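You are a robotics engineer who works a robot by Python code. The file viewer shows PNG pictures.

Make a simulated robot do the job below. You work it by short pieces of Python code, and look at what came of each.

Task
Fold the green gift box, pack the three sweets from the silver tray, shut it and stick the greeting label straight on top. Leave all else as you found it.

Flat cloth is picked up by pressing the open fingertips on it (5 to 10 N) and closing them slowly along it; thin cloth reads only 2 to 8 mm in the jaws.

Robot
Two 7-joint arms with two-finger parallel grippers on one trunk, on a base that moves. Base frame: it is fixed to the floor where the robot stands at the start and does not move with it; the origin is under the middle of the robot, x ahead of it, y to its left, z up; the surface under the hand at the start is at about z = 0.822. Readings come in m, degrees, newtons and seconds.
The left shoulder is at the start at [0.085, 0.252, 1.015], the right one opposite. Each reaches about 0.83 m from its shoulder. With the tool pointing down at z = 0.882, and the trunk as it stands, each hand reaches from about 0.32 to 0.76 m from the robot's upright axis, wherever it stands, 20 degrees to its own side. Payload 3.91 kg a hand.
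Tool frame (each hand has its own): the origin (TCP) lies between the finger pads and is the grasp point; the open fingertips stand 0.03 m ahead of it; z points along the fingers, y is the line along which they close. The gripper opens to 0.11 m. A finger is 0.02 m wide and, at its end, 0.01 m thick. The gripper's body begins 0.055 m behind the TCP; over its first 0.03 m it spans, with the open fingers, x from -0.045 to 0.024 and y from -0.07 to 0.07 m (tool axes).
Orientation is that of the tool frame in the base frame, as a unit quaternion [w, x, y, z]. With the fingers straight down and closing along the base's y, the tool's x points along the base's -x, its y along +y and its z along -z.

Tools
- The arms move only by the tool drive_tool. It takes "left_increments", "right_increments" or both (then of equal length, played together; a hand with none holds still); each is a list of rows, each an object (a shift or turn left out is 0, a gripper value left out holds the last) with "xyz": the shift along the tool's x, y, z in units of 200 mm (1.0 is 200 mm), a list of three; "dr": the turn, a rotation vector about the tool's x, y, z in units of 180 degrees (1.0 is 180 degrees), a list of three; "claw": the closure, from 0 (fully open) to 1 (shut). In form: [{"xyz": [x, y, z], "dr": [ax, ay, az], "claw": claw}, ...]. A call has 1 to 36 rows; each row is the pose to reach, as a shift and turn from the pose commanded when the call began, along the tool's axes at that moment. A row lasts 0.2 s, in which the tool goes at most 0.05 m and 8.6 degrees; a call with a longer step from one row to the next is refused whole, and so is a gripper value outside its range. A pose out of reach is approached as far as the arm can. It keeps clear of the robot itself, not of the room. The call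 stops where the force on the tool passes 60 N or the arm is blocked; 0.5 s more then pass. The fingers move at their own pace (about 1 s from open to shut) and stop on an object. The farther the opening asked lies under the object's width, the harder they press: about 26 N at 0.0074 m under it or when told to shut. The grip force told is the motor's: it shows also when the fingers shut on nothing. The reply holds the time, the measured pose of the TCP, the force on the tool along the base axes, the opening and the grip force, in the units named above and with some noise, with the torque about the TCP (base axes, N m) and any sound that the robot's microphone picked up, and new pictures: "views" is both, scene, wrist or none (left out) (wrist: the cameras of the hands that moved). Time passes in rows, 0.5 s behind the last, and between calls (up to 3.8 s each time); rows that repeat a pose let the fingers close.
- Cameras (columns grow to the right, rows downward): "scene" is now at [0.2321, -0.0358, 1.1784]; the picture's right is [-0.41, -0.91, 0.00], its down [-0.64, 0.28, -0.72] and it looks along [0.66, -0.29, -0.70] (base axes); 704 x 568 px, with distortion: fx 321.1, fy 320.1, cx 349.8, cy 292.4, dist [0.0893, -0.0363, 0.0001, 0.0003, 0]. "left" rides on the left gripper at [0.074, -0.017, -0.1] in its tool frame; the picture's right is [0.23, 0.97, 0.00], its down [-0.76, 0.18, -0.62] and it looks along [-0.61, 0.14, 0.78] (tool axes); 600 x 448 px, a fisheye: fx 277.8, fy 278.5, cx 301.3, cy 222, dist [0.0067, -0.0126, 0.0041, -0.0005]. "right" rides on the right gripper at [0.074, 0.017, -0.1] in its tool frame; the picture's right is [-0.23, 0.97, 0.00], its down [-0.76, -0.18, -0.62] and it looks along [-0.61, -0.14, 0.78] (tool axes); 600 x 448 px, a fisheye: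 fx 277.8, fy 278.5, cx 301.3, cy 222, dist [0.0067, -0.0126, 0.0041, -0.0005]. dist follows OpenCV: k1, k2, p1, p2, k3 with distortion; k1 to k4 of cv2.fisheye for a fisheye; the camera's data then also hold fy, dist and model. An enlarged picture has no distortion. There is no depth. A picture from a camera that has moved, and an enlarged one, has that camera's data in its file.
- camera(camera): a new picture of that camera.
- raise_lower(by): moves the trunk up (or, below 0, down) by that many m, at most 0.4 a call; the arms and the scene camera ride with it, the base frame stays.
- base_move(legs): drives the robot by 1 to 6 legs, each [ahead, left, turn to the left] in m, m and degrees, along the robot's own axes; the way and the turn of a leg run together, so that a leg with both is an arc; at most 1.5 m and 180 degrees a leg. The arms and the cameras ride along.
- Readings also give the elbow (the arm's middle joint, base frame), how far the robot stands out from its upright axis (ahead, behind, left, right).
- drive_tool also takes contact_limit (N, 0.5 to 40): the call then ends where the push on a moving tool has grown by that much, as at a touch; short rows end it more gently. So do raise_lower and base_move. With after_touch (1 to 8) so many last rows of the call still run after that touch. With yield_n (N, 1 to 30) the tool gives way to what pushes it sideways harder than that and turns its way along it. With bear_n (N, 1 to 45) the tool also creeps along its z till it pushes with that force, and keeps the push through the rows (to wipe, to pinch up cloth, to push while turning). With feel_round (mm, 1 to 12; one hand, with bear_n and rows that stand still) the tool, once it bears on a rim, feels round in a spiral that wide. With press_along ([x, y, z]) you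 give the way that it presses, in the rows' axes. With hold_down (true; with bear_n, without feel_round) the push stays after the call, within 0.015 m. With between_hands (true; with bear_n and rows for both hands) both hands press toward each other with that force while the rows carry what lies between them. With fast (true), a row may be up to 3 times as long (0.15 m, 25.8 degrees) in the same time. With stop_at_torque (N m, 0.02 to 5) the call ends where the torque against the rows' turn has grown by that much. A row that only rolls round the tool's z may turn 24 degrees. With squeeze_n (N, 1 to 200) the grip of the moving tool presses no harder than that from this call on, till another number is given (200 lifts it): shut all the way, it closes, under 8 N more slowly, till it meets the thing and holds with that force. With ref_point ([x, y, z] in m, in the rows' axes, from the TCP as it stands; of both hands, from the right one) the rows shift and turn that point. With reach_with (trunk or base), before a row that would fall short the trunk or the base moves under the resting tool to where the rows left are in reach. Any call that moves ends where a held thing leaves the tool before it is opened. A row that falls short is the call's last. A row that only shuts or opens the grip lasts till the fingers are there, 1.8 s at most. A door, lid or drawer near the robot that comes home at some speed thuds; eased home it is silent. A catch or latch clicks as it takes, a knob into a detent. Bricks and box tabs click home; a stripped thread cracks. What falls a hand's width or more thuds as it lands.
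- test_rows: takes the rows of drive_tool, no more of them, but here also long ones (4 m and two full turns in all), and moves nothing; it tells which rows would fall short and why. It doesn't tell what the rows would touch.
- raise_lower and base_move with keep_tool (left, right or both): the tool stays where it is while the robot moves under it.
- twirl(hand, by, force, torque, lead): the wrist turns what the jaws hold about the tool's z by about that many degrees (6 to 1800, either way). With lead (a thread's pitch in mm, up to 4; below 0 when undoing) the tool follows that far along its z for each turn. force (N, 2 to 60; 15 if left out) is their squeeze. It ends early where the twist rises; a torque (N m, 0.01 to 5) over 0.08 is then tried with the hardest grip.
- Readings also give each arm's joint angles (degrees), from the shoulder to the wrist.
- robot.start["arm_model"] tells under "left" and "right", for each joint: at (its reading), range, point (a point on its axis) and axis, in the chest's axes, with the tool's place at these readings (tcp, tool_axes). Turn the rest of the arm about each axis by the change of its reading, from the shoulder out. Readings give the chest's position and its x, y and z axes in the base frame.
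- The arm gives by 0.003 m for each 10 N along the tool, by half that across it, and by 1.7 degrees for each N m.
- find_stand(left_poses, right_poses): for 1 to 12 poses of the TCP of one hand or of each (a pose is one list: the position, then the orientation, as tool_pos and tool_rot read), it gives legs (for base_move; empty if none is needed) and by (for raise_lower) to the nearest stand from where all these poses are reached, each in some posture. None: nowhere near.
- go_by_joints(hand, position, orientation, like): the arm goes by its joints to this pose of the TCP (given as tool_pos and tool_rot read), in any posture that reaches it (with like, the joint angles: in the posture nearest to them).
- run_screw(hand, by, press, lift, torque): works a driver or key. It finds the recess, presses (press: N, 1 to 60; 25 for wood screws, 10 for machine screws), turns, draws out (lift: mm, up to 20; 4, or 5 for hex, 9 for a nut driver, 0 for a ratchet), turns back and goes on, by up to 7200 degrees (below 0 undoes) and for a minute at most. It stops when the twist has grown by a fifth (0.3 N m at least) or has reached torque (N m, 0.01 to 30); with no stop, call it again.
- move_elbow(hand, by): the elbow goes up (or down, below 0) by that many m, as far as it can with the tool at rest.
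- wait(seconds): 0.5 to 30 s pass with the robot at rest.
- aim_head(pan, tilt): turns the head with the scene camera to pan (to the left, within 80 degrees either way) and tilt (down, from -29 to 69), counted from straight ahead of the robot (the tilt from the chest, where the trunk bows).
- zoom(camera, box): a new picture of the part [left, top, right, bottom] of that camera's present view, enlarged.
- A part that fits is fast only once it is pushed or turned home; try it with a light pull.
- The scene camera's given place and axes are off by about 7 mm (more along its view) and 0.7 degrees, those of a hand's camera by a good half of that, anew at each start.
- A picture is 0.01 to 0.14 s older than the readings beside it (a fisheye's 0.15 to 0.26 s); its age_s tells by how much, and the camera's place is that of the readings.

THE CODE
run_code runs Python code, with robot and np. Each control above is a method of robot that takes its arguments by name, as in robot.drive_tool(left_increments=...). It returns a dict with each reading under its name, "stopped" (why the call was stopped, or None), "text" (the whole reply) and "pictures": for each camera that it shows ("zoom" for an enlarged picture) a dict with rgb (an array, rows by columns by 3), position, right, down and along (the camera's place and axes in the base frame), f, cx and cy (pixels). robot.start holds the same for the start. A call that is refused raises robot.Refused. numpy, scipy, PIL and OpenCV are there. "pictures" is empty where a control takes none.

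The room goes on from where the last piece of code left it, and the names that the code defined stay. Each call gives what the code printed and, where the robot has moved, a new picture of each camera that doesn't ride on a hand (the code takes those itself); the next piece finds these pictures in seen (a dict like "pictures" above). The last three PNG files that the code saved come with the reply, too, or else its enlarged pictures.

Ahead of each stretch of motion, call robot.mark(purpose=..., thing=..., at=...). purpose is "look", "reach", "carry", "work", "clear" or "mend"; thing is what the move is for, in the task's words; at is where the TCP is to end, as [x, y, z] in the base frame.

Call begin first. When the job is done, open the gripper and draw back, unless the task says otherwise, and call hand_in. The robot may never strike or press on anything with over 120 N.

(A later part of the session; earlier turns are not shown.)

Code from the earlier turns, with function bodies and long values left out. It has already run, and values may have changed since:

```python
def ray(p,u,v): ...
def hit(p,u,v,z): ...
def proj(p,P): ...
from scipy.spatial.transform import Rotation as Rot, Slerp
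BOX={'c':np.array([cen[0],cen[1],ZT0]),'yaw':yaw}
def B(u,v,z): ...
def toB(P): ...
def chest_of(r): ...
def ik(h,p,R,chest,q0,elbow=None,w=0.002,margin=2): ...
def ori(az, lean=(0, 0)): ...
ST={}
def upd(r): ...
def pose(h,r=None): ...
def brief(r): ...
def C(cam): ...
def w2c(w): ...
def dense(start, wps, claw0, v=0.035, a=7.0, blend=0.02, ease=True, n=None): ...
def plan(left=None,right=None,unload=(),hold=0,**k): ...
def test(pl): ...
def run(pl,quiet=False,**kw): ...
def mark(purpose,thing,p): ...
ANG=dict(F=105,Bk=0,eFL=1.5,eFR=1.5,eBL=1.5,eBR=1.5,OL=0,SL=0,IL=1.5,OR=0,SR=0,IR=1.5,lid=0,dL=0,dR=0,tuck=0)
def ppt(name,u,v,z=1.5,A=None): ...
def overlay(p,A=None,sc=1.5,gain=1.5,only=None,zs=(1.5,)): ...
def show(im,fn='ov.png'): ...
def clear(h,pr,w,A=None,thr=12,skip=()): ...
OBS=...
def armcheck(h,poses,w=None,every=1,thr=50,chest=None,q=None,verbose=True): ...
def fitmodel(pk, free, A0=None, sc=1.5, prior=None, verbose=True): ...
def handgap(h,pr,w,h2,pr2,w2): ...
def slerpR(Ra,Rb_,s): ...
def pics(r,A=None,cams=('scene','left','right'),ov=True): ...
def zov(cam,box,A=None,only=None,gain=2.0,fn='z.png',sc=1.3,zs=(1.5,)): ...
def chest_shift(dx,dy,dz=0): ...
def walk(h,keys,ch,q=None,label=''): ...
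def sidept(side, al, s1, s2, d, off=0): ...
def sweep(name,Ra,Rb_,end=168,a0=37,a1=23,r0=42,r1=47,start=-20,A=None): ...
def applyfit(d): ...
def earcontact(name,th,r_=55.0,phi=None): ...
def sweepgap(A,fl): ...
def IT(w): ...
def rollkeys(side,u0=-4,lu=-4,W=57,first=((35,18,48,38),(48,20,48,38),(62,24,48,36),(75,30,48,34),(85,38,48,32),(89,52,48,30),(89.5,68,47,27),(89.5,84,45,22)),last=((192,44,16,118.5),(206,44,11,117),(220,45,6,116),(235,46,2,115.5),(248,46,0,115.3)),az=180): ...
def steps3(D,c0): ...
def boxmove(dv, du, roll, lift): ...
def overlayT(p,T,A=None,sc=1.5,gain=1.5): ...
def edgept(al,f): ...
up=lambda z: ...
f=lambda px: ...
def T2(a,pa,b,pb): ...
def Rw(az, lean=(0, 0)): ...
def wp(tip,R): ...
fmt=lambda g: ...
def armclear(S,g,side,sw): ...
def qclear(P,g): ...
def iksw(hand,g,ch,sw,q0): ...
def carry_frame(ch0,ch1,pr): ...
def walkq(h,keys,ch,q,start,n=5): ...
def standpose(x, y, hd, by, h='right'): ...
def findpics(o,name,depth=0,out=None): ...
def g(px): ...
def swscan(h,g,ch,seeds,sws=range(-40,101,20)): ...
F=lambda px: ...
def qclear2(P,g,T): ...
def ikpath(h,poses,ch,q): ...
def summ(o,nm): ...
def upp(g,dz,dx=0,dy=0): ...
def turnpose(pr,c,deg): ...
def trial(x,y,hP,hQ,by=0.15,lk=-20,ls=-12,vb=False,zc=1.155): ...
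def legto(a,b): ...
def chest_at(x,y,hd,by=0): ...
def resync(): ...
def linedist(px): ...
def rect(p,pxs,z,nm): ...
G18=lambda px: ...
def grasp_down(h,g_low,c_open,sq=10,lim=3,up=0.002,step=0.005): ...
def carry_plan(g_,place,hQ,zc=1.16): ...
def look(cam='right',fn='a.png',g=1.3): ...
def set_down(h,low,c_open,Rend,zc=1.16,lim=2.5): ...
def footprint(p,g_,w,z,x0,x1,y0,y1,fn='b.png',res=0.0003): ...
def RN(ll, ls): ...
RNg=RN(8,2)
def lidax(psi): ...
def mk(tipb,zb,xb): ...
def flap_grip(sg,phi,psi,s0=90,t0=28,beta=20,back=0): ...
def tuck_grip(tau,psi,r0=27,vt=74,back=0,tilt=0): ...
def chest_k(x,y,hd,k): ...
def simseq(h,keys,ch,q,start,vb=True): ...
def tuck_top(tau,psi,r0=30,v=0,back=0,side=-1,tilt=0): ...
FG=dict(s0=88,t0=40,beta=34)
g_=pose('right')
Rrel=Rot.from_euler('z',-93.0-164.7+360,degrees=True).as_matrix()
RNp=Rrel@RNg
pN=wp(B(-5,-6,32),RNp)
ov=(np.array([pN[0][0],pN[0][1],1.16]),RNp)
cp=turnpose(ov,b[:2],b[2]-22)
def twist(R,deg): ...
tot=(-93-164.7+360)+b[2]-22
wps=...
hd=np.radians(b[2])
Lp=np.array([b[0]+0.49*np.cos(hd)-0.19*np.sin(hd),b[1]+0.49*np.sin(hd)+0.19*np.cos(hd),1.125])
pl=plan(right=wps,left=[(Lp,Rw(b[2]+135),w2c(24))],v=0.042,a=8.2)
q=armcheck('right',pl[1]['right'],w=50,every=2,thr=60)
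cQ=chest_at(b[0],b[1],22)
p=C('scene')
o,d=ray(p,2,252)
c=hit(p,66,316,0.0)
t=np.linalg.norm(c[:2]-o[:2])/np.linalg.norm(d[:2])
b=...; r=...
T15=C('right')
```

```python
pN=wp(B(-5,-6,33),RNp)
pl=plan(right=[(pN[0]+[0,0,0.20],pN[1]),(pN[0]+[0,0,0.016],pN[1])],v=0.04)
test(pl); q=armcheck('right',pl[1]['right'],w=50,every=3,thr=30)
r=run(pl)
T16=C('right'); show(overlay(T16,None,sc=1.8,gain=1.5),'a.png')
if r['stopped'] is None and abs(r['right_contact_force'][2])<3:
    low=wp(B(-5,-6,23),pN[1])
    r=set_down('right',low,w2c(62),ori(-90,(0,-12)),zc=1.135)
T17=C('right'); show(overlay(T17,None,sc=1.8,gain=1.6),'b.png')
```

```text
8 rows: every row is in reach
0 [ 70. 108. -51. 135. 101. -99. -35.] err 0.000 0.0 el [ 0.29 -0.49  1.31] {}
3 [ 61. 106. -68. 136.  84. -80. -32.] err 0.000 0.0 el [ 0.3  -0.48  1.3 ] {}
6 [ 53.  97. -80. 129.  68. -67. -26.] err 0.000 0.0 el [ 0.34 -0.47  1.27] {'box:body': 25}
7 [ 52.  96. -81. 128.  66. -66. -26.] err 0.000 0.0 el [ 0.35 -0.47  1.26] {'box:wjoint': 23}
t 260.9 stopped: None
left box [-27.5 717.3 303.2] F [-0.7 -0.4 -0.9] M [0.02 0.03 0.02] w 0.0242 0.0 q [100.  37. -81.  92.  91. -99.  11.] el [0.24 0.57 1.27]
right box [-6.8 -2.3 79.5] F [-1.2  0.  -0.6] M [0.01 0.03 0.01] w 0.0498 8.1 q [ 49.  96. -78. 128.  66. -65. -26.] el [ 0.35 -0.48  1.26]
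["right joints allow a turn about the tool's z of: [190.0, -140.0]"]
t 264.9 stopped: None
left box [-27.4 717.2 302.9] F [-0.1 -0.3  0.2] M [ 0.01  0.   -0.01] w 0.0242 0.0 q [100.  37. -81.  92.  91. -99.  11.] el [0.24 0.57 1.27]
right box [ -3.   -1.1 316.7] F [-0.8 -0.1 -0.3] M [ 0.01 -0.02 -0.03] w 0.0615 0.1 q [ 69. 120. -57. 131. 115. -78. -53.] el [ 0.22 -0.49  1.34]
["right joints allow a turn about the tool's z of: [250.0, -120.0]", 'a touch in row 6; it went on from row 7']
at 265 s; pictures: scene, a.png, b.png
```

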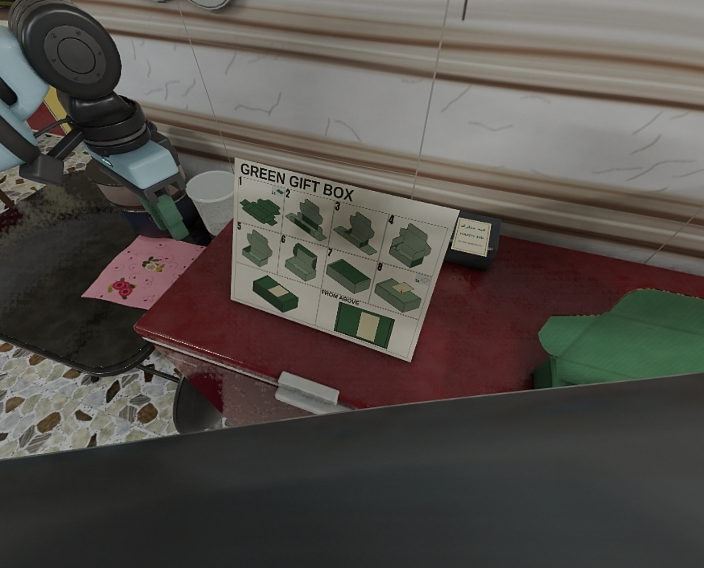

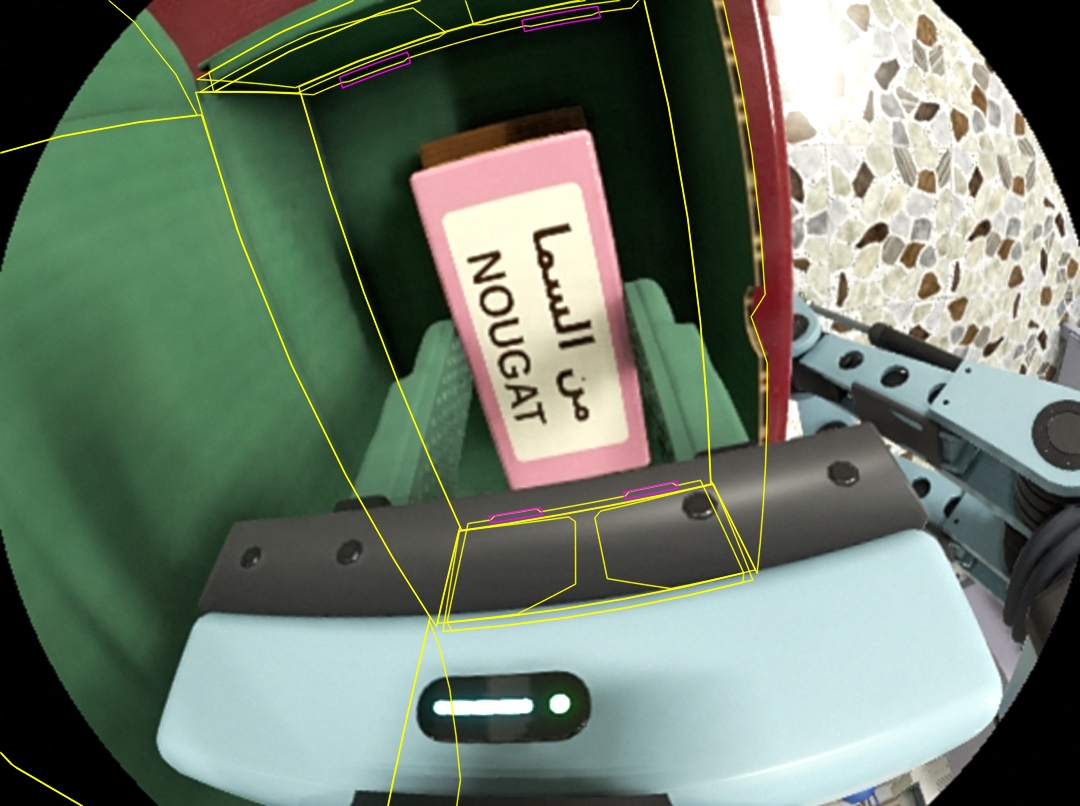

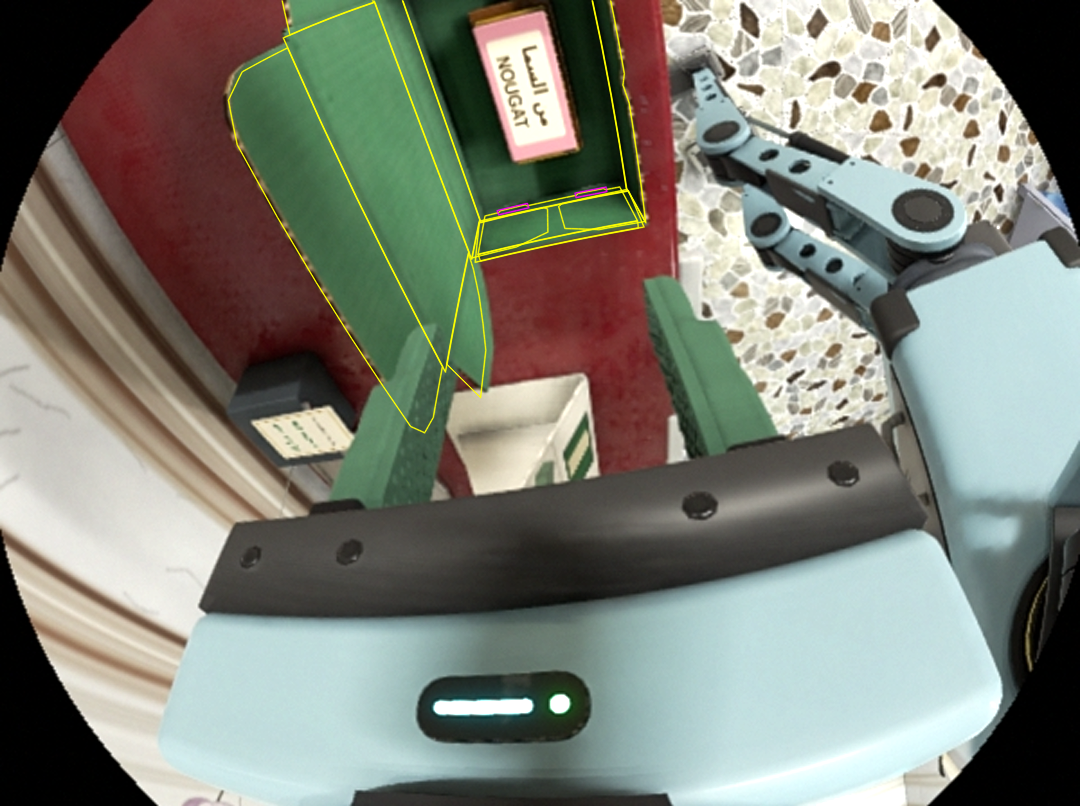

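```python
CH0=chest_of(ST['r']); BP0=np.array(ST['r']['robot x, y, heading'])
for R_ in [(-0.01,-0.25,-3),(-0.03,-0.25,-3),(-0.02,-0.23,0)]:
    print(R_)
    q=np.array(ST['r']['right_joint angles']); pr=pose('right')
    for s in np.linspace(0,1,12)[1:]:
        ch=chest_at(*(BP0+(np.array(R_)-BP0)*s)); q,e,er,P=ik('right',pr[0],pr[1],ch,q)
    print('   after drive',q.round(0),P[3].round(2),e)
    TT=dict(tilt=-18,v=-10,r0=28)
    keys=[('tpre',[tuck_top(0,-3,back=50,**TT)]),('tpinch',[tuck_top(0,-3,**TT)]),('tfold',[tuck_top(a,-3+a/12,**TT) for a in (30,60,100)]),('tback',[tuck_top(47,-3,**TT),tuck_top(47,-3,back=45,**TT)])]
    for h,sg in (('right',-1),('left',1)):
        keys+=[('pre',[flap_grip(sg,0,-3,back=45,**FG)]),('pinch',[flap_grip(sg,0,-3,**FG)]),('fold',[flap_grip(sg,a,-3,**FG) for a in (25,50,75,95)]),('lower',[flap_grip(sg,95,a,**FG) for a in (15,30,47)]),('out',[flap_grip(sg,95,47,back=40,**FG)])]
        if h=='right': simseq(h,keys,ch,q,pr)
        else: simseq(h,keys,ch,np.array(ST['r']['left_joint angles']),standpose(*R_,0,'left'))
        keys=[]
print(OBS['cups'].min(0),OBS['cups'].max(0))
```

```text
(-0.01, -0.25, -3)
   after drive [  91.   11.  -65.   77.   82. -100.  -27.] [ 0.31 -0.56  1.22] 1.9859047703459283e-06
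    right tpre [ 93.   6. -63.  47.  84. -96. -50.] el [ 0.32 -0.53  1.24] err 0.000 q6 -97..-95 {}
    right tpinch [ 89.   5. -65.  47.  82. -91. -50.] el [ 0.31 -0.52  1.21] err 0.000 q6 -91..-91 {}
    right tfold [ 53.  25. -85.  96. -67. -59.  17.] el [ 0.2  -0.63  1.03] err 0.000 q6 -84..-56 {'cups:elbow': 2}
    right tback [ 80.  30. -74. 111.  40. -73. -17.] el [ 0.27 -0.66  1.17] err 0.000 q6 -72..-58 {'cups:elbow': 17}
    right pre [ 79.  29. -59.  57.  97. -87. -66.] el [ 0.27 -0.66  1.17] err 0.000 q6 -86..-68 {'card2:fore': 55}
    right pinch [ 76.  26. -61.  56.  95. -83. -66.] el [ 0.27 -0.64  1.15] err 0.000 q6 -82..-82 {'card2:fore': 57}
    right fold [ 66.  24. -63. 100.  33. -94.  65.] el [ 0.25 -0.63  1.1 ] err 0.000 q6 -93..-67 {}
    right lower [ 47.  30. -86. 108. -42. -81. 100.] el [ 0.16 -0.65  1.02] err 0.000 q6 -90..-81 {'cups:elbow': -5}
    right out [ 44.  31. -88. 114. -45. -86.  98.] el [ 0.15 -0.66  1.01] err 0.000 q6 -86..-86 {'cups:fore': -11}
    left pre [ 83.  29. -69.  58. 103. -81. -64.] el [0.31 0.12 1.18] err 0.000 q6 -92..-80 {}
    left pinch [ 80.  26. -70.  57. 102. -77. -65.] el [0.32 0.1  1.17] err 0.000 q6 -77..-77 {'card:cam': 58}
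    left fold [ 75.  23. -74.  98.  39. -90.  73.] el [0.31 0.09 1.13] err 0.000 q6 -90..-60 {}
    left lower [ 57.  26. -99. 106. -35. -89. 107.] el [0.25 0.11 1.04] err 0.000 q6 -89..-88 {}
    left out [  55.   27. -101.  112.  -38.  -95.  105.] el [0.24 0.11 1.04] err 0.000 q6 -94..-94 {}
(-0.03, -0.25, -3)
   after drive [ 92.   9. -65.  70.  82. -99. -31.] [ 0.29 -0.55  1.23] 2.4389364803506096e-06
    right tpre [ 96.   0. -64.  33.  83. -95. -58.] el [ 0.3  -0.5   1.25] err 0.000 q6 -97..-94 {}
    right tpinch [ 92.  -1. -65.  33.  82. -91. -58.] el [ 0.3  -0.49  1.23] err 0.000 q6 -90..-90 {}
    right tfold [ 53.  24. -83.  92. -68. -56.  18.] el [ 0.18 -0.62  1.03] err 0.000 q6 -84..-53 {'cups:elbow': 0}
    right tback [ 81.  29. -75. 107.  41. -70. -20.] el [ 0.25 -0.65  1.17] err 0.000 q6 -70..-54 {'cups:elbow': 15}
    right pre [ 82.  24. -60.  47.  96. -88. -71.] el [ 0.26 -0.63  1.18] err 0.000 q6 -87..-67 {}
    right pinch [ 79.  22. -60.  46.  95. -84. -71.] el [ 0.26 -0.62  1.16] err 0.000 q6 -83..-83 {}
    right fold [ 68.  22. -64.  95.  34. -92.  64.] el [ 0.24 -0.62  1.1 ] err 0.000 q6 -91..-67 {}
    right lower [ 47.  29. -85. 105. -41. -79. 100.] el [ 0.15 -0.65  1.02] err 0.000 q6 -88..-78 {'cups:elbow': -7}
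    right out [ 45.  30. -86. 111. -43. -84.  98.] el [ 0.14 -0.66  1.01] err 0.000 q6 -83..-83 {'cups:elbow': -13}
    left pre [ 85.  25. -69.  48. 103. -83. -69.] el [0.3  0.1  1.19] err 0.000 q6 -92..-81 {}
    left pinch [ 82.  22. -70.  47. 102. -79. -70.] el [0.3  0.08 1.17] err 0.000 q6 -79..-79 {'card:cam': 58}
    left fold [ 76.  22. -75.  94.  40. -87.  71.] el [0.29 0.08 1.14] err 0.000 q6 -87..-60 {}
    left lower [ 58.  26. -98. 103. -34. -86. 107.] el [0.23 0.1  1.05] err 0.000 q6 -86..-85 {}
    left out [ 56.  27. -99. 109. -37. -92. 105.] el [0.22 0.11 1.04] err 0.000 q6 -91..-91 {}
(-0.02, -0.23, 0)
   after drive [  90.   17.  -64.   80.   83. -101.  -27.] [ 0.31 -0.56  1.22] 1.7749981289068154e-06
    right tpre [ 92.  12. -62.  50.  84. -97. -50.] el [ 0.32 -0.53  1.23] err 0.000 q6 -98..-96 {}
    right tpinch [ 88.  11. -63.  51.  82. -92. -50.] el [ 0.32 -0.52  1.21] err 0.000 q6 -92..-92 {}
    right tfold [ 49.  30. -80.  98. -69. -57.  17.] el [ 0.19 -0.63  1.03] err 0.000 q6 -85..-54 {'cups:elbow': -2}
    right tback [ 78.  36. -72. 113.  40. -72. -19.] el [ 0.26 -0.66  1.16] err 0.000 q6 -72..-55 {'cups:elbow': 14}
    right pre [ 79.  34. -58.  57.  98. -87. -68.] el [ 0.26 -0.65  1.17] err 0.000 q6 -87..-67 {'card2:fore': 58}
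    right pinch [ 75.  31. -59.  57.  96. -83. -68.] el [ 0.27 -0.64  1.15] err 0.000 q6 -83..-83 {'card2:fore': 59}
    right fold [ 65.  30. -62. 102.  34. -93.  65.] el [ 0.25 -0.63  1.1 ] err 0.000 q6 -92..-66 {}
    right lower [ 44.  35. -82. 110. -42. -80. 100.] el [ 0.16 -0.65  1.02] err 0.000 q6 -89..-79 {'cups:elbow': -3}
    right out [ 41.  36. -84. 116. -45. -85.  99.] el [ 0.14 -0.66  1.02] err 0.000 q6 -84..-84 {'cups:elbow': -9}
    left pre [ 85.  19. -69.  46. 102. -83. -69.] el [0.31 0.1  1.19] err 0.000 q6 -92..-81 {}
    left pinch [ 82.  16. -70.  44. 101. -79. -69.] el [0.31 0.08 1.17] err 0.000 q6 -78..-78 {'card:cam': 58}
    left fold [ 77.  16. -76.  90.  39. -88.  71.] el [0.29 0.08 1.14] err 0.000 q6 -87..-61 {}
    left lower [  60.   20. -101.  100.  -33.  -87.  107.] el [0.24 0.1  1.05] err 0.000 q6 -87..-85 {}
    left out [  58.   21. -102.  107.  -35.  -93.  105.] el [0.23 0.11 1.04] err 0.000 q6 -93..-93 {}
[ 0.0927 -0.9997  0.85  ] [ 0.475  -0.6222  0.98  ]
at 265 s; pictures: none, as the robot has not moved
```

```python
b=ST['r']['robot x, y, heading']; leg=legto(b,(-0.01,-0.24,-3)); print(leg)
mark('reach','lid of the gift box',pose('right')[0])
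r=upd(robot.base_move(legs=[leg],keep_tool='right')); brief(r); print(r['robot x, y, heading'],pose('right')[0],pose('left')[0],r['chest position'])
PP=pics(r)
```

```text
[-0.1831196688281324, -0.28616992894767823, -24.9]
t 272.3 stopped: None
left box [-18.6 211.9 303.1] F [0.7 0.  0.3] M [ 0.   -0.02 -0.01] w 0.0242 0.0 q [100.  37. -81.  92.  91. -99.  11.] el [0.31 0.17 1.26]
right box [ -4.8  -5.  317.2] F [-0.8  0.5  0.3] M [-0.    0.01  0.01] w 0.0615 0.0 q [  88.   11.  -60.   77.   78. -104.  -28.] el [ 0.3  -0.55  1.21]
[-0.0135, -0.2374, -4.0] [ 0.4898 -0.2946  1.1392] [ 0.4875 -0.0773  1.1251] [-0.0241, -0.2366, 1.258]
at 272 s; pictures: scene, scene.png, left.png, right.png
```

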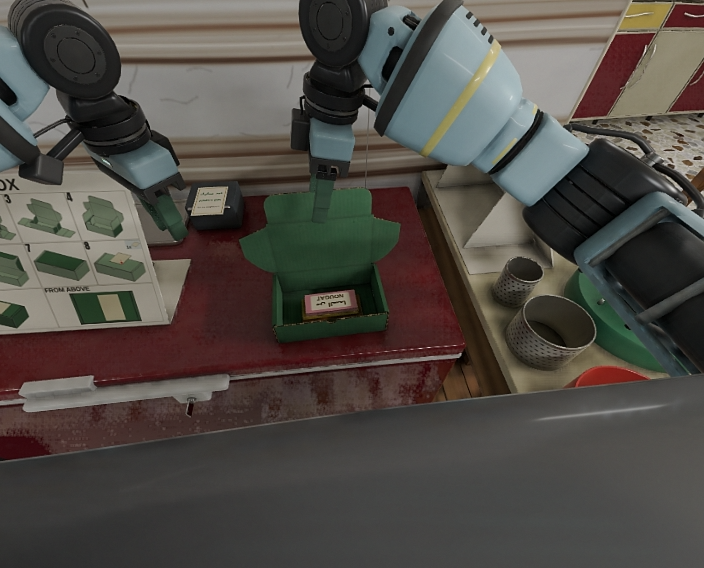

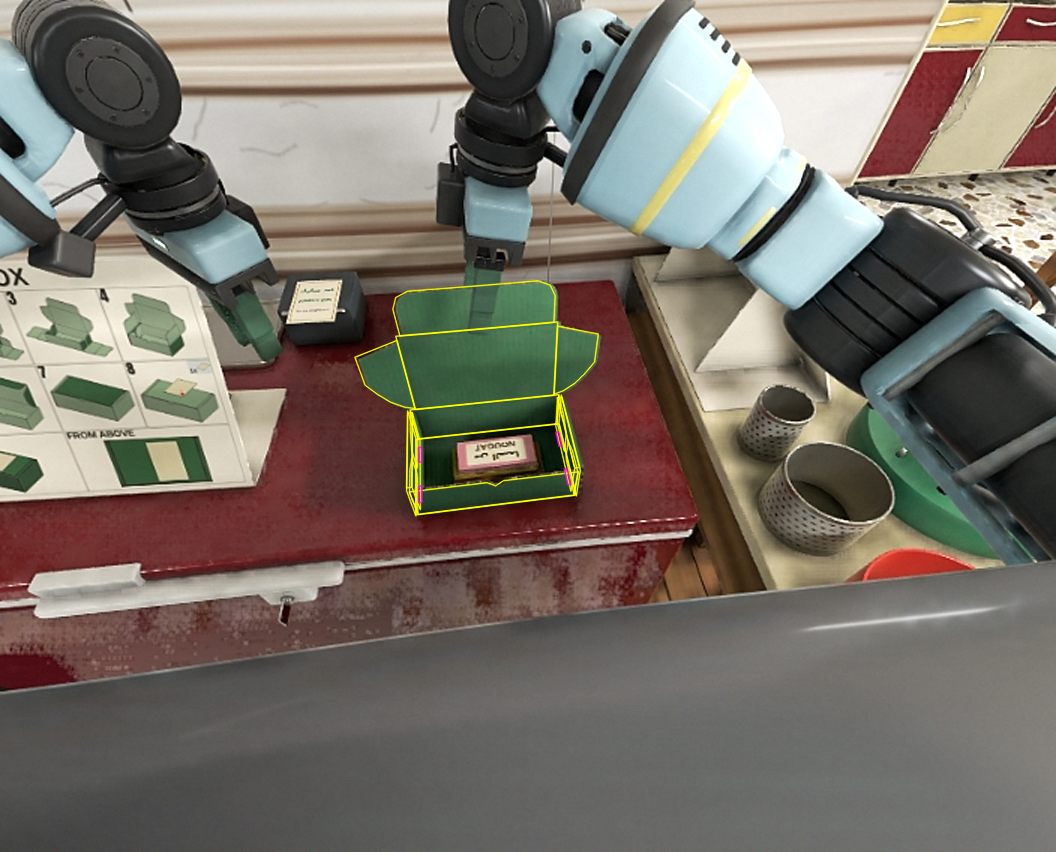

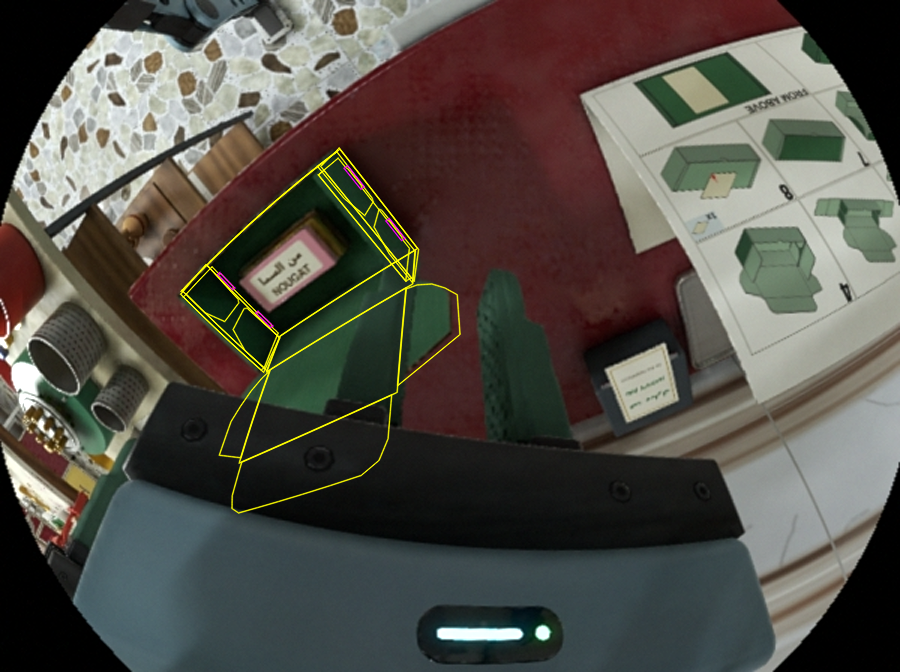

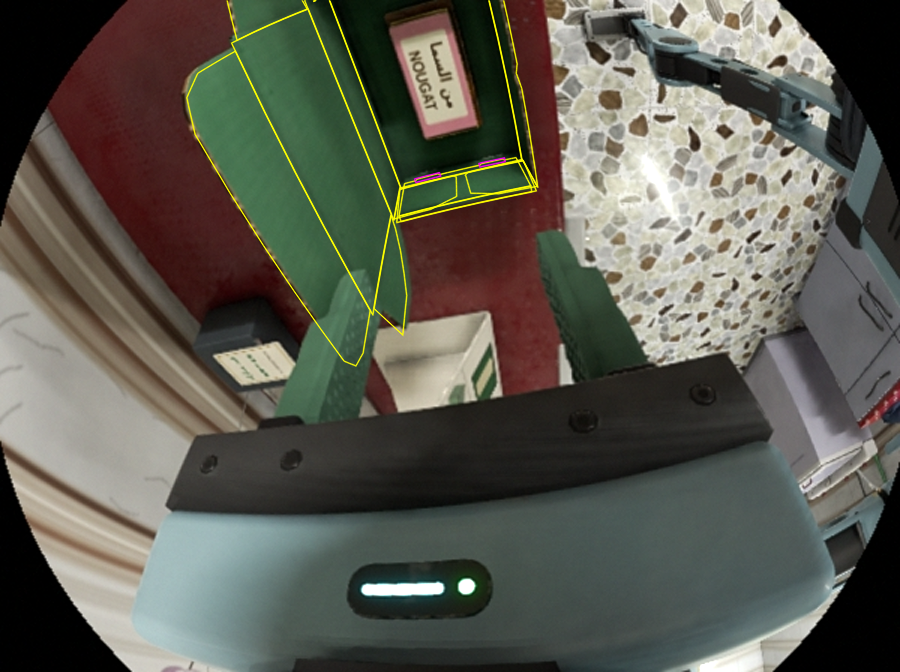

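```python
TT=dict(tilt=14,v=5,r0=26,side=1)
tpre=tuck_top(0,-3,back=52,**TT); fR=flap_grip(-1,0,-3,back=55,**FG)
cur=pose('right')
pl=plan(left=[(tpre[0],tpre[1],w2c(24))],right=[(B(35,-150,300),slerpR(cur[1],fR[1],0.6),w2c(24)),(fR[0],fR[1])],v=0.04,a=8)
test(pl)
for h in ('left','right'):
    armcheck(h,pl[1][h],every=3,thr=50)
    print([clear(h,pr,110*(1-pr[2]),thr=14) for pr in pl[1][h]])
print([handgap('left',a,24,'right',b_,24) for a,b_ in zip(pl[1]['left'],pl[1]['right'])])
```

```text
8 rows: every row is in reach
0 [ 99.  35. -81.  90.  91. -98.   7.] err 0.000 0.0 el [0.31 0.16 1.26] {}
3 [ 99.  20. -79.  72.  92. -94. -16.] err 0.000 0.0 el [0.34 0.08 1.26] {'box:f+': 35}
6 [ 99.   2. -78.  42.  93. -92. -45.] err 0.000 0.0 el [ 0.34 -0.03  1.27] {'box:f+': 14}
7 [100.  -2. -77.  36.  93. -92. -51.] err 0.000 0.0 el [ 0.34 -0.05  1.27] {'box:f+': 18}
[{}, {}, {}, {}, {}, {'tuck:f+': 11.3}, {'tuck:f+': 13.3}, {}]
0 [  87.   14.  -58.   78.   79. -103.  -30.] err 0.000 0.0 el [ 0.3  -0.57  1.2 ] {'box:f-': 49}
3 [  81.   26.  -51.   76.   85. -100.  -45.] err 0.000 0.0 el [ 0.27 -0.64  1.18] {'box:f-': 41}
6 [ 77.  27. -48.  58.  88. -94. -65.] err 0.000 0.0 el [ 0.26 -0.64  1.16] {'box:f-': 37}
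7 [ 77.  26. -48.  54.  88. -93. -69.] err 0.000 0.0 el [ 0.26 -0.63  1.16] {'box:f-': 34}
[{}, {}, {}, {}, {}, {}, {}, {}]
[('body', 141, 159), ('body', 158, 184), ('cable', 172, 209), ('cable', 185, 233), ('cable', 190, 250), ('cable', 191, 259), ('f-', 187, 268), ('f+', 187, 272)]
at 272 s; pictures: scene
```

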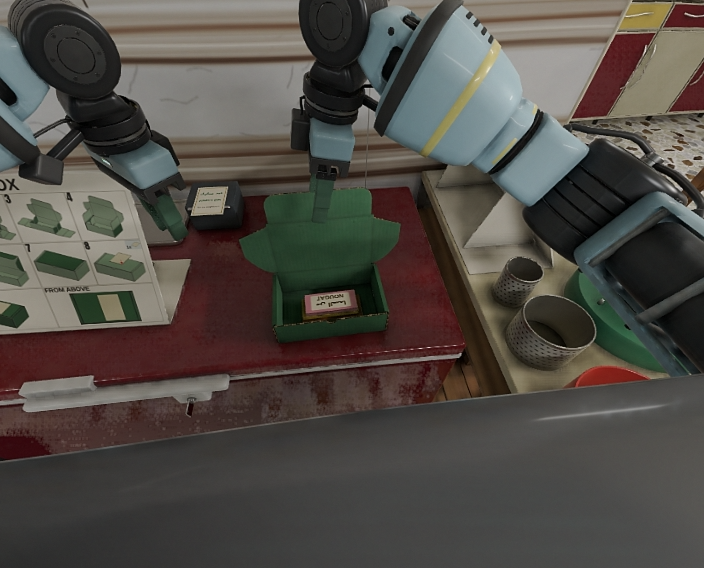

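```python
curL=pose('left')
pl=plan(left=[(B(60,80,314),slerpR(curL[1],tpre[1],0.75)),(tpre[0],tpre[1],w2c(24))],right=[(B(35,-150,300),slerpR(cur[1],fR[1],0.6),w2c(24)),(fR[0],fR[1])],v=0.04,a=8)
mark('reach','tuck flap of the lid',tpre[0])
r=run(pl)
PP=pics(r)
```

```text
t 274.4 stopped: None
left box [ 83.3  23.  301.2] F [-0.5  0.7  0.7] M [ 0.   -0.01  0.01] w 0.0242 0.0 q [ 99.  -2. -75.  35.  91. -93. -51.] el [ 0.34 -0.05  1.27]
right box [  78.  -189.3  224.7] F [-0.1  0.3 -0.2] M [ 0.02 -0.02  0.01] w 0.0256 0.0 q [ 78.  26. -51.  54.  90. -92. -69.] el [ 0.26 -0.64  1.16]
["left joints allow a turn about the tool's z of: [120.0, -220.0]", "right joints allow a turn about the tool's z of: [240.0, -100.0]"]
at 274 s; pictures: scene, scene.png, left.png, right.png
```

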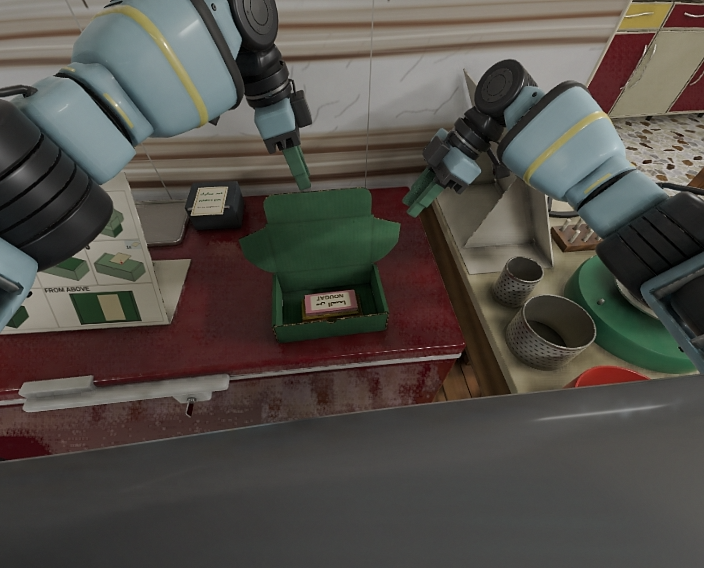

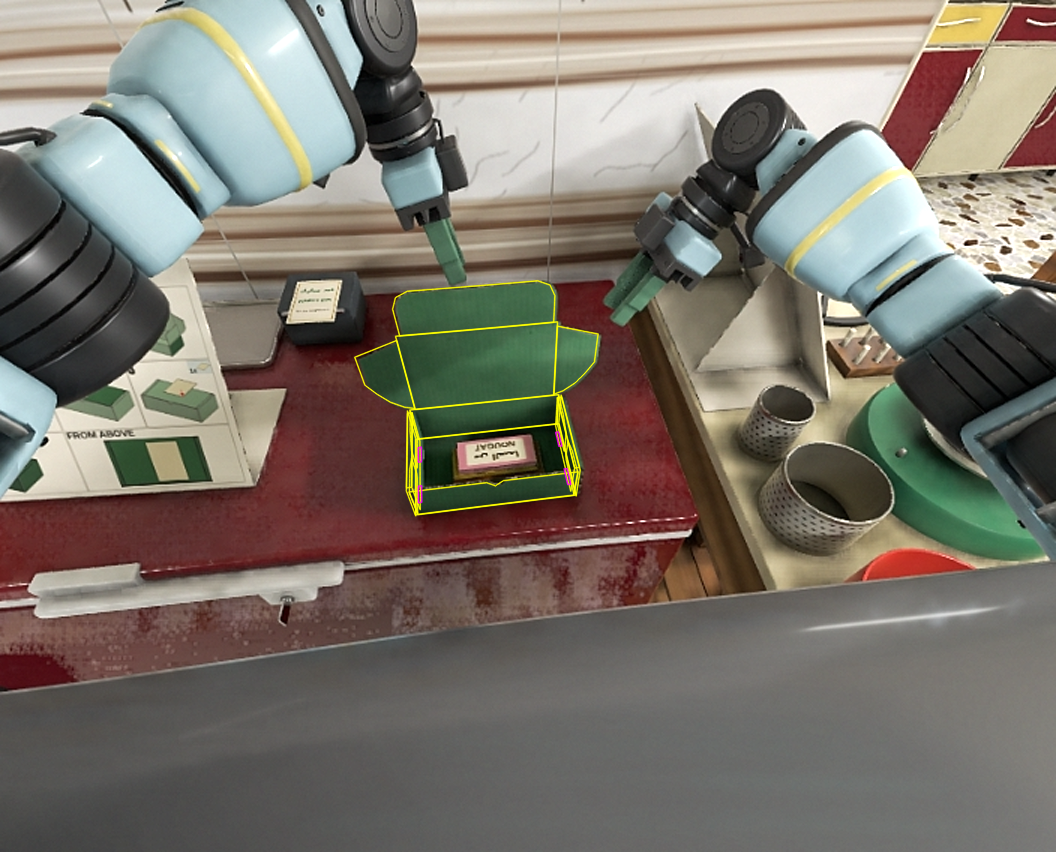

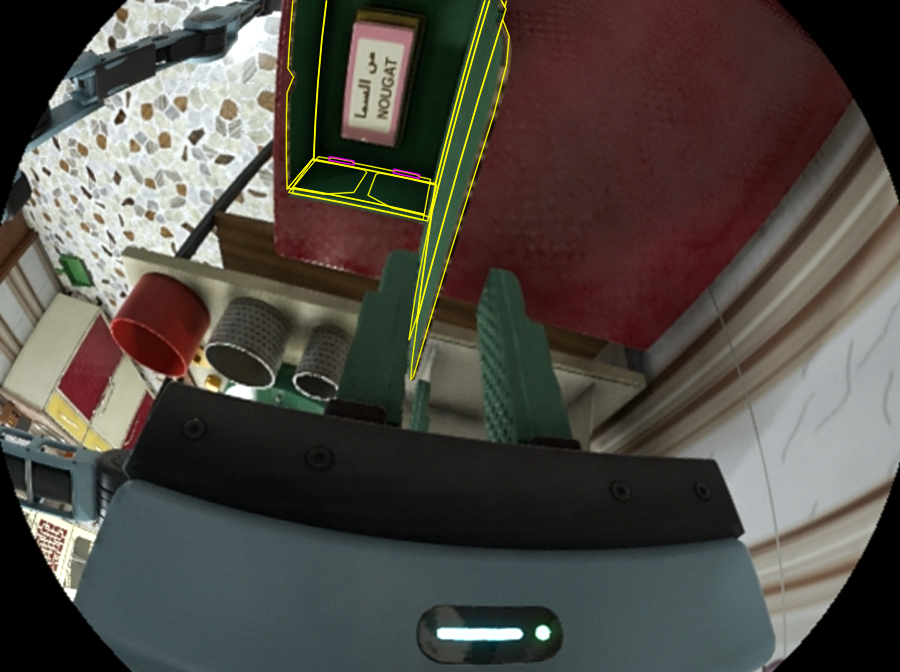

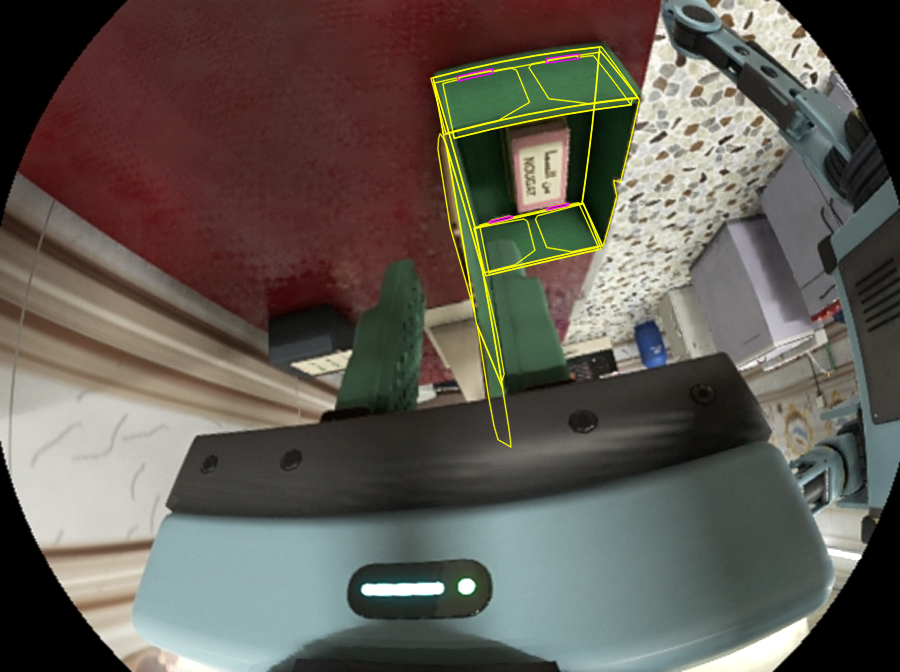

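```python
za=zov('left',(240,0,400,200),only=('tuck','lid','dL','dR'),fn='a.png',gain=1.6)
zb=zov('scene',(225,170,415,350),only=('tuck','lid','dL','dR','F','OL','OR'),fn='b.png',gain=1.8)
zc=zov('right',(260,10,440,220),only=('tuck','lid','dL','dR','OR','F'),fn='c.png',gain=1.6)
```

```text
at 274 s; pictures: a.png, b.png, c.png
```

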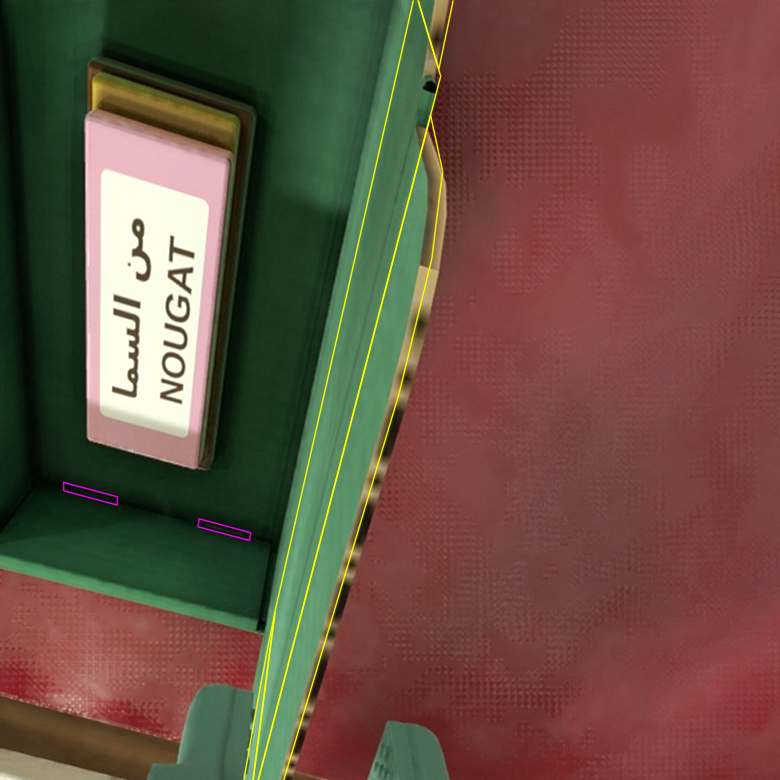

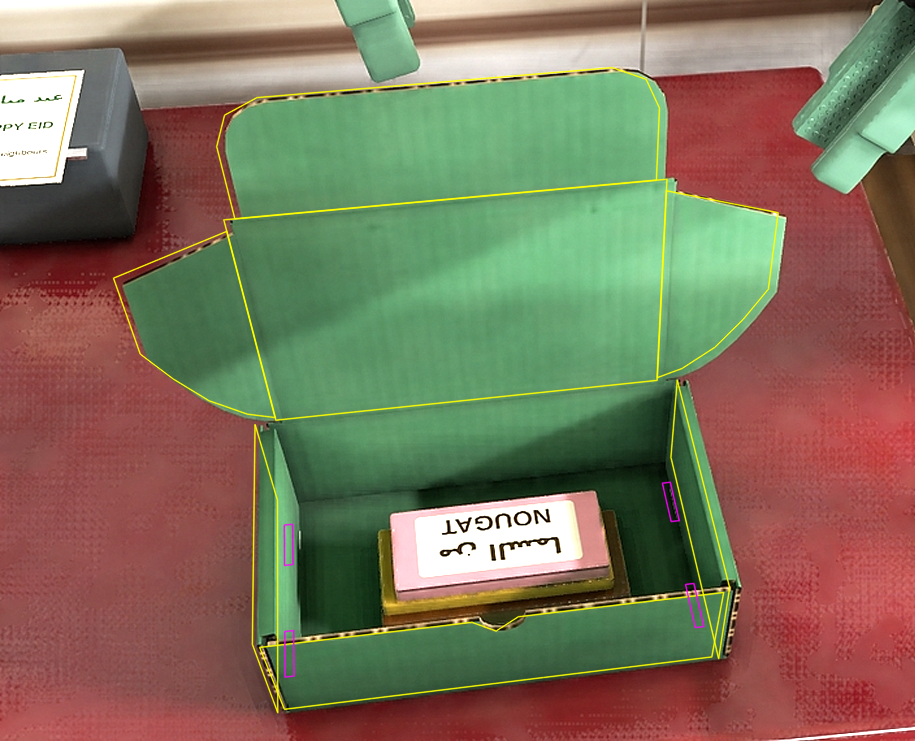

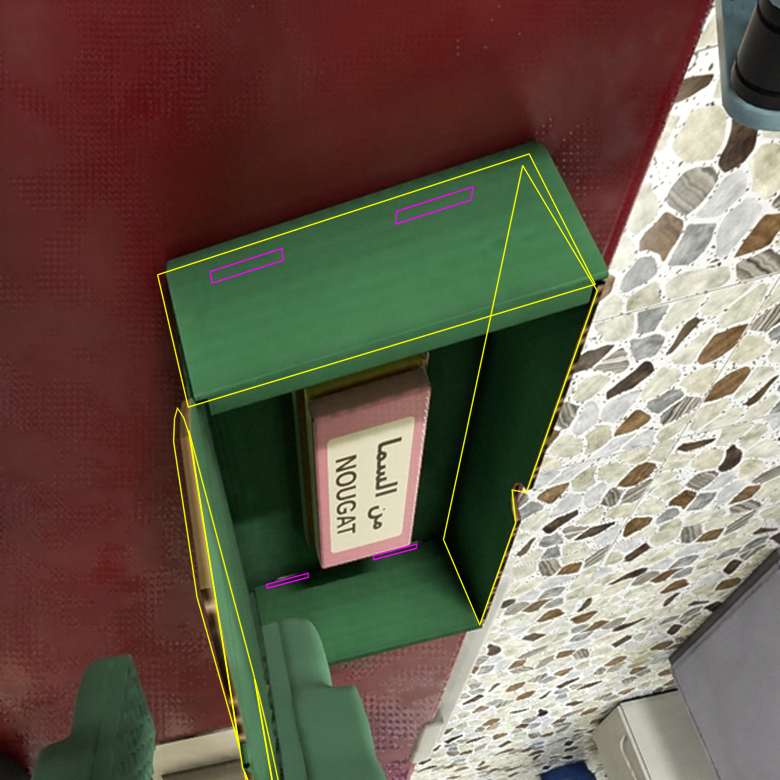

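```python
pk=[(zb,'dL',(237,158.5,3),(124,285)),(zb,'dR',(237,-158.5,3),(786,218)),(zb,'lid',(262.5,102.5,3),(231,220)),(zb,'lid',(262.5,-102.5,3),(675,181)),
    (zb,'F',(-132,110,1.5),(264,646)),(zb,'F',(-132,-110,1.5),(731,589)),(zb,'F',(-121,0,1.5),(502,628)),
    (zc,'OR',(68.5,-113.3,0),(168,262)),(zc,'OR',(-68.5,-113.3,0),(540,143)),(zc,'dR',(237,-158.5,1.5),(208,590)),(zc,'F',(-132,110,1.5),(483,624)),
    (za,'tuck',(323,76,1.5),(428,267)),(za,'tuck',(301,97.5,1.5),(424,128))]
d,T=fitmodel(pk,['du','dv','yaw','Bk','lid','dL','dR'],sc=1.3)
d,T=fitmodel(pk,['du','dv','yaw','lid'],sc=1.3)
d2,T=fitmodel(pk[7:],['du','dv','yaw','lid'],sc=1.3)
```

```text
{'du': -3.6, 'dv': 2.3, 'yaw': 2.4, 'Bk': 108.8, 'lid': -31.6, 'dL': -28.3, 'dR': -0.5} max res mm 38.1
{'du': -5.5, 'dv': 4.8, 'yaw': 1.0, 'lid': -1.5} max res mm 44.4
{'du': -8.4, 'dv': 6.4, 'yaw': 1.1, 'lid': -2.5} max res mm 35.6
at 274 s; pictures: none, as the robot has not moved
```

```python
for p,n,q,px in pk: print(n,q,px,((proj(p,B(*ppt(n,*q)))[0]+0.5)*1.3-0.5).round(0))
```

```text
dL (237, 158.5, 3) (124, 285) [113. 280.]
dR (237, -158.5, 3) (786, 218) [778. 214.]
lid (262.5, 102.5, 3) (231, 220) [223. 221.]
lid (262.5, -102.5, 3) (675, 181) [667. 181.]
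F (-132, 110, 1.5) (264, 646) [259. 647.]
F (-132, -110, 1.5) (731, 589) [723. 592.]
F (-121, 0, 1.5) (502, 628) [496. 630.]
OR (68.5, -113.3, 0) (168, 262) [156. 271.]
OR (-68.5, -113.3, 0) (540, 143) [530. 149.]
dR (237, -158.5, 1.5) (208, 590) [197. 597.]
F (-132, 110, 1.5) (483, 624) [479. 624.]
tuck (323, 76, 1.5) (428, 267) [399. 393.]
tuck (301, 97.5, 1.5) (424, 128) [442. 171.]
at 274 s; pictures: none, as the robot has not moved
```

```python
d,T=fitmodel(pk[:11],['du','dv','yaw','lid'],sc=1.3)
d2,T2m=fitmodel(pk[7:11],['du','dv','yaw','lid'],sc=1.3)
d3,T3m=fitmodel(pk[:7],['du','dv','yaw','lid'],sc=1.3)
BOXsave={'c':BOX['c'].copy(),'yaw':BOX['yaw']}; ANGsave=dict(ANG)
applyfit(d)
show(overlay(za,None,sc=1.3,gain=1.6,only=('tuck','lid','dL','dR','OR','OL','F')),'a.png'); show(overlay(zc,None,sc=1.3,gain=1.6,only=('tuck','lid','dL','dR','OR','F')),'c.png')
```

```text
{'du': -1.7, 'dv': -2.7, 'yaw': -0.4, 'lid': 0.1} max res mm 3.5
{'du': -3.1, 'dv': -0.9, 'yaw': -0.5, 'lid': -0.8} max res mm 1.0
{'du': 0.4, 'dv': -3.6, 'yaw': -0.1, 'lid': 1.0} max res mm 2.8
at 274 s; pictures: a.png, c.png
```

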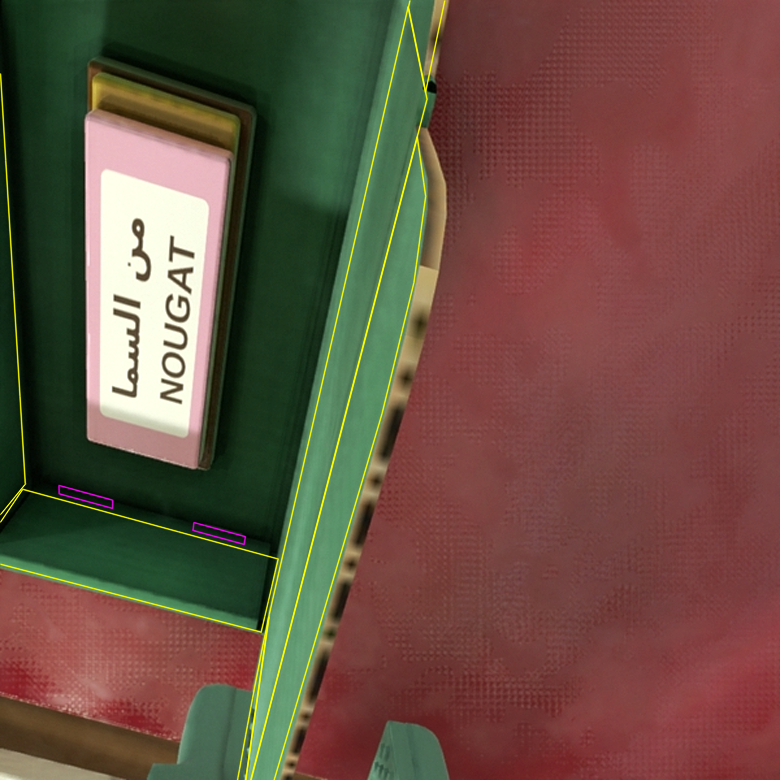

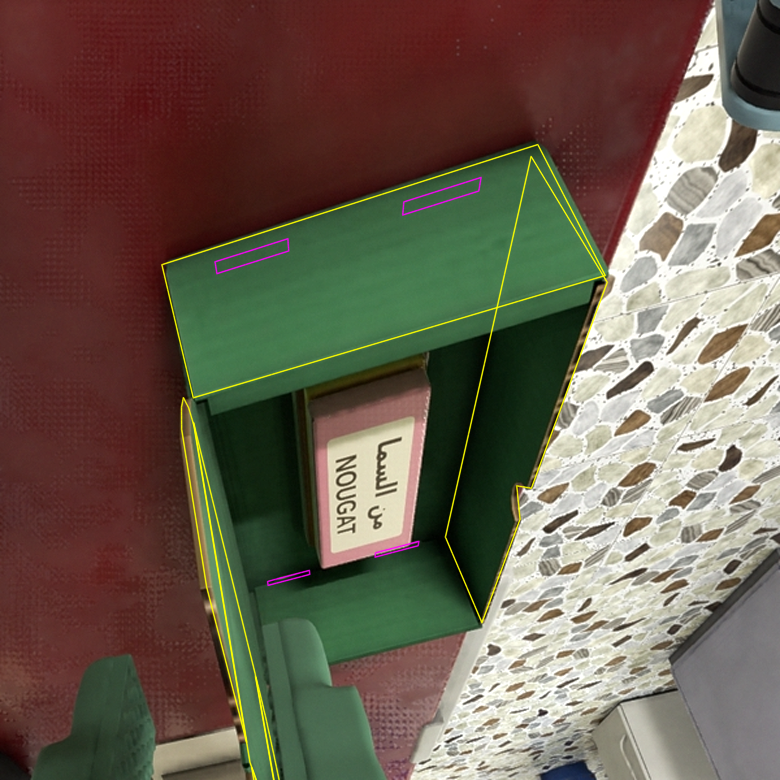

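```python
ANG['lid']=-0.7; PS0=-3.7
g_=tuck_top(0,PS0,**TT)
st,D=plan(left=[(g_[0],g_[1],None,0.02)])
D['left']+=[(g_[0],g_[1],1.0)]
mark('reach','tuck flap of the lid',g_[0])
r=run((st,D),squeeze_n=200)
print(toB(g_[0]).round(1))
pl_=C('left'); show(overlay(pl_,None,sc=1.5,gain=1.5),'a.png')
```

```text
t 276.4 stopped: None
left box [ 80.4  12.4 252.2] F [ 1.  -0.6  0.3] M [0.03 0.03 0.08] w 0.002 26.3 q [ 95.  -4. -76.  33.  89. -89. -52.] el [ 0.34 -0.06  1.24]
right box [  80.8 -187.3  223.9] F [0.2 0.6 0.9] M [-0.01  0.01 -0.01] w 0.0247 0.0 q [ 78.  26. -51.  54.  90. -92. -69.] el [ 0.26 -0.64  1.16]
["left joints allow a turn about the tool's z of: [120.0, -220.0]"]
[ 82.4  12.3 251.6]
at 276 s; pictures: scene, a.png
```

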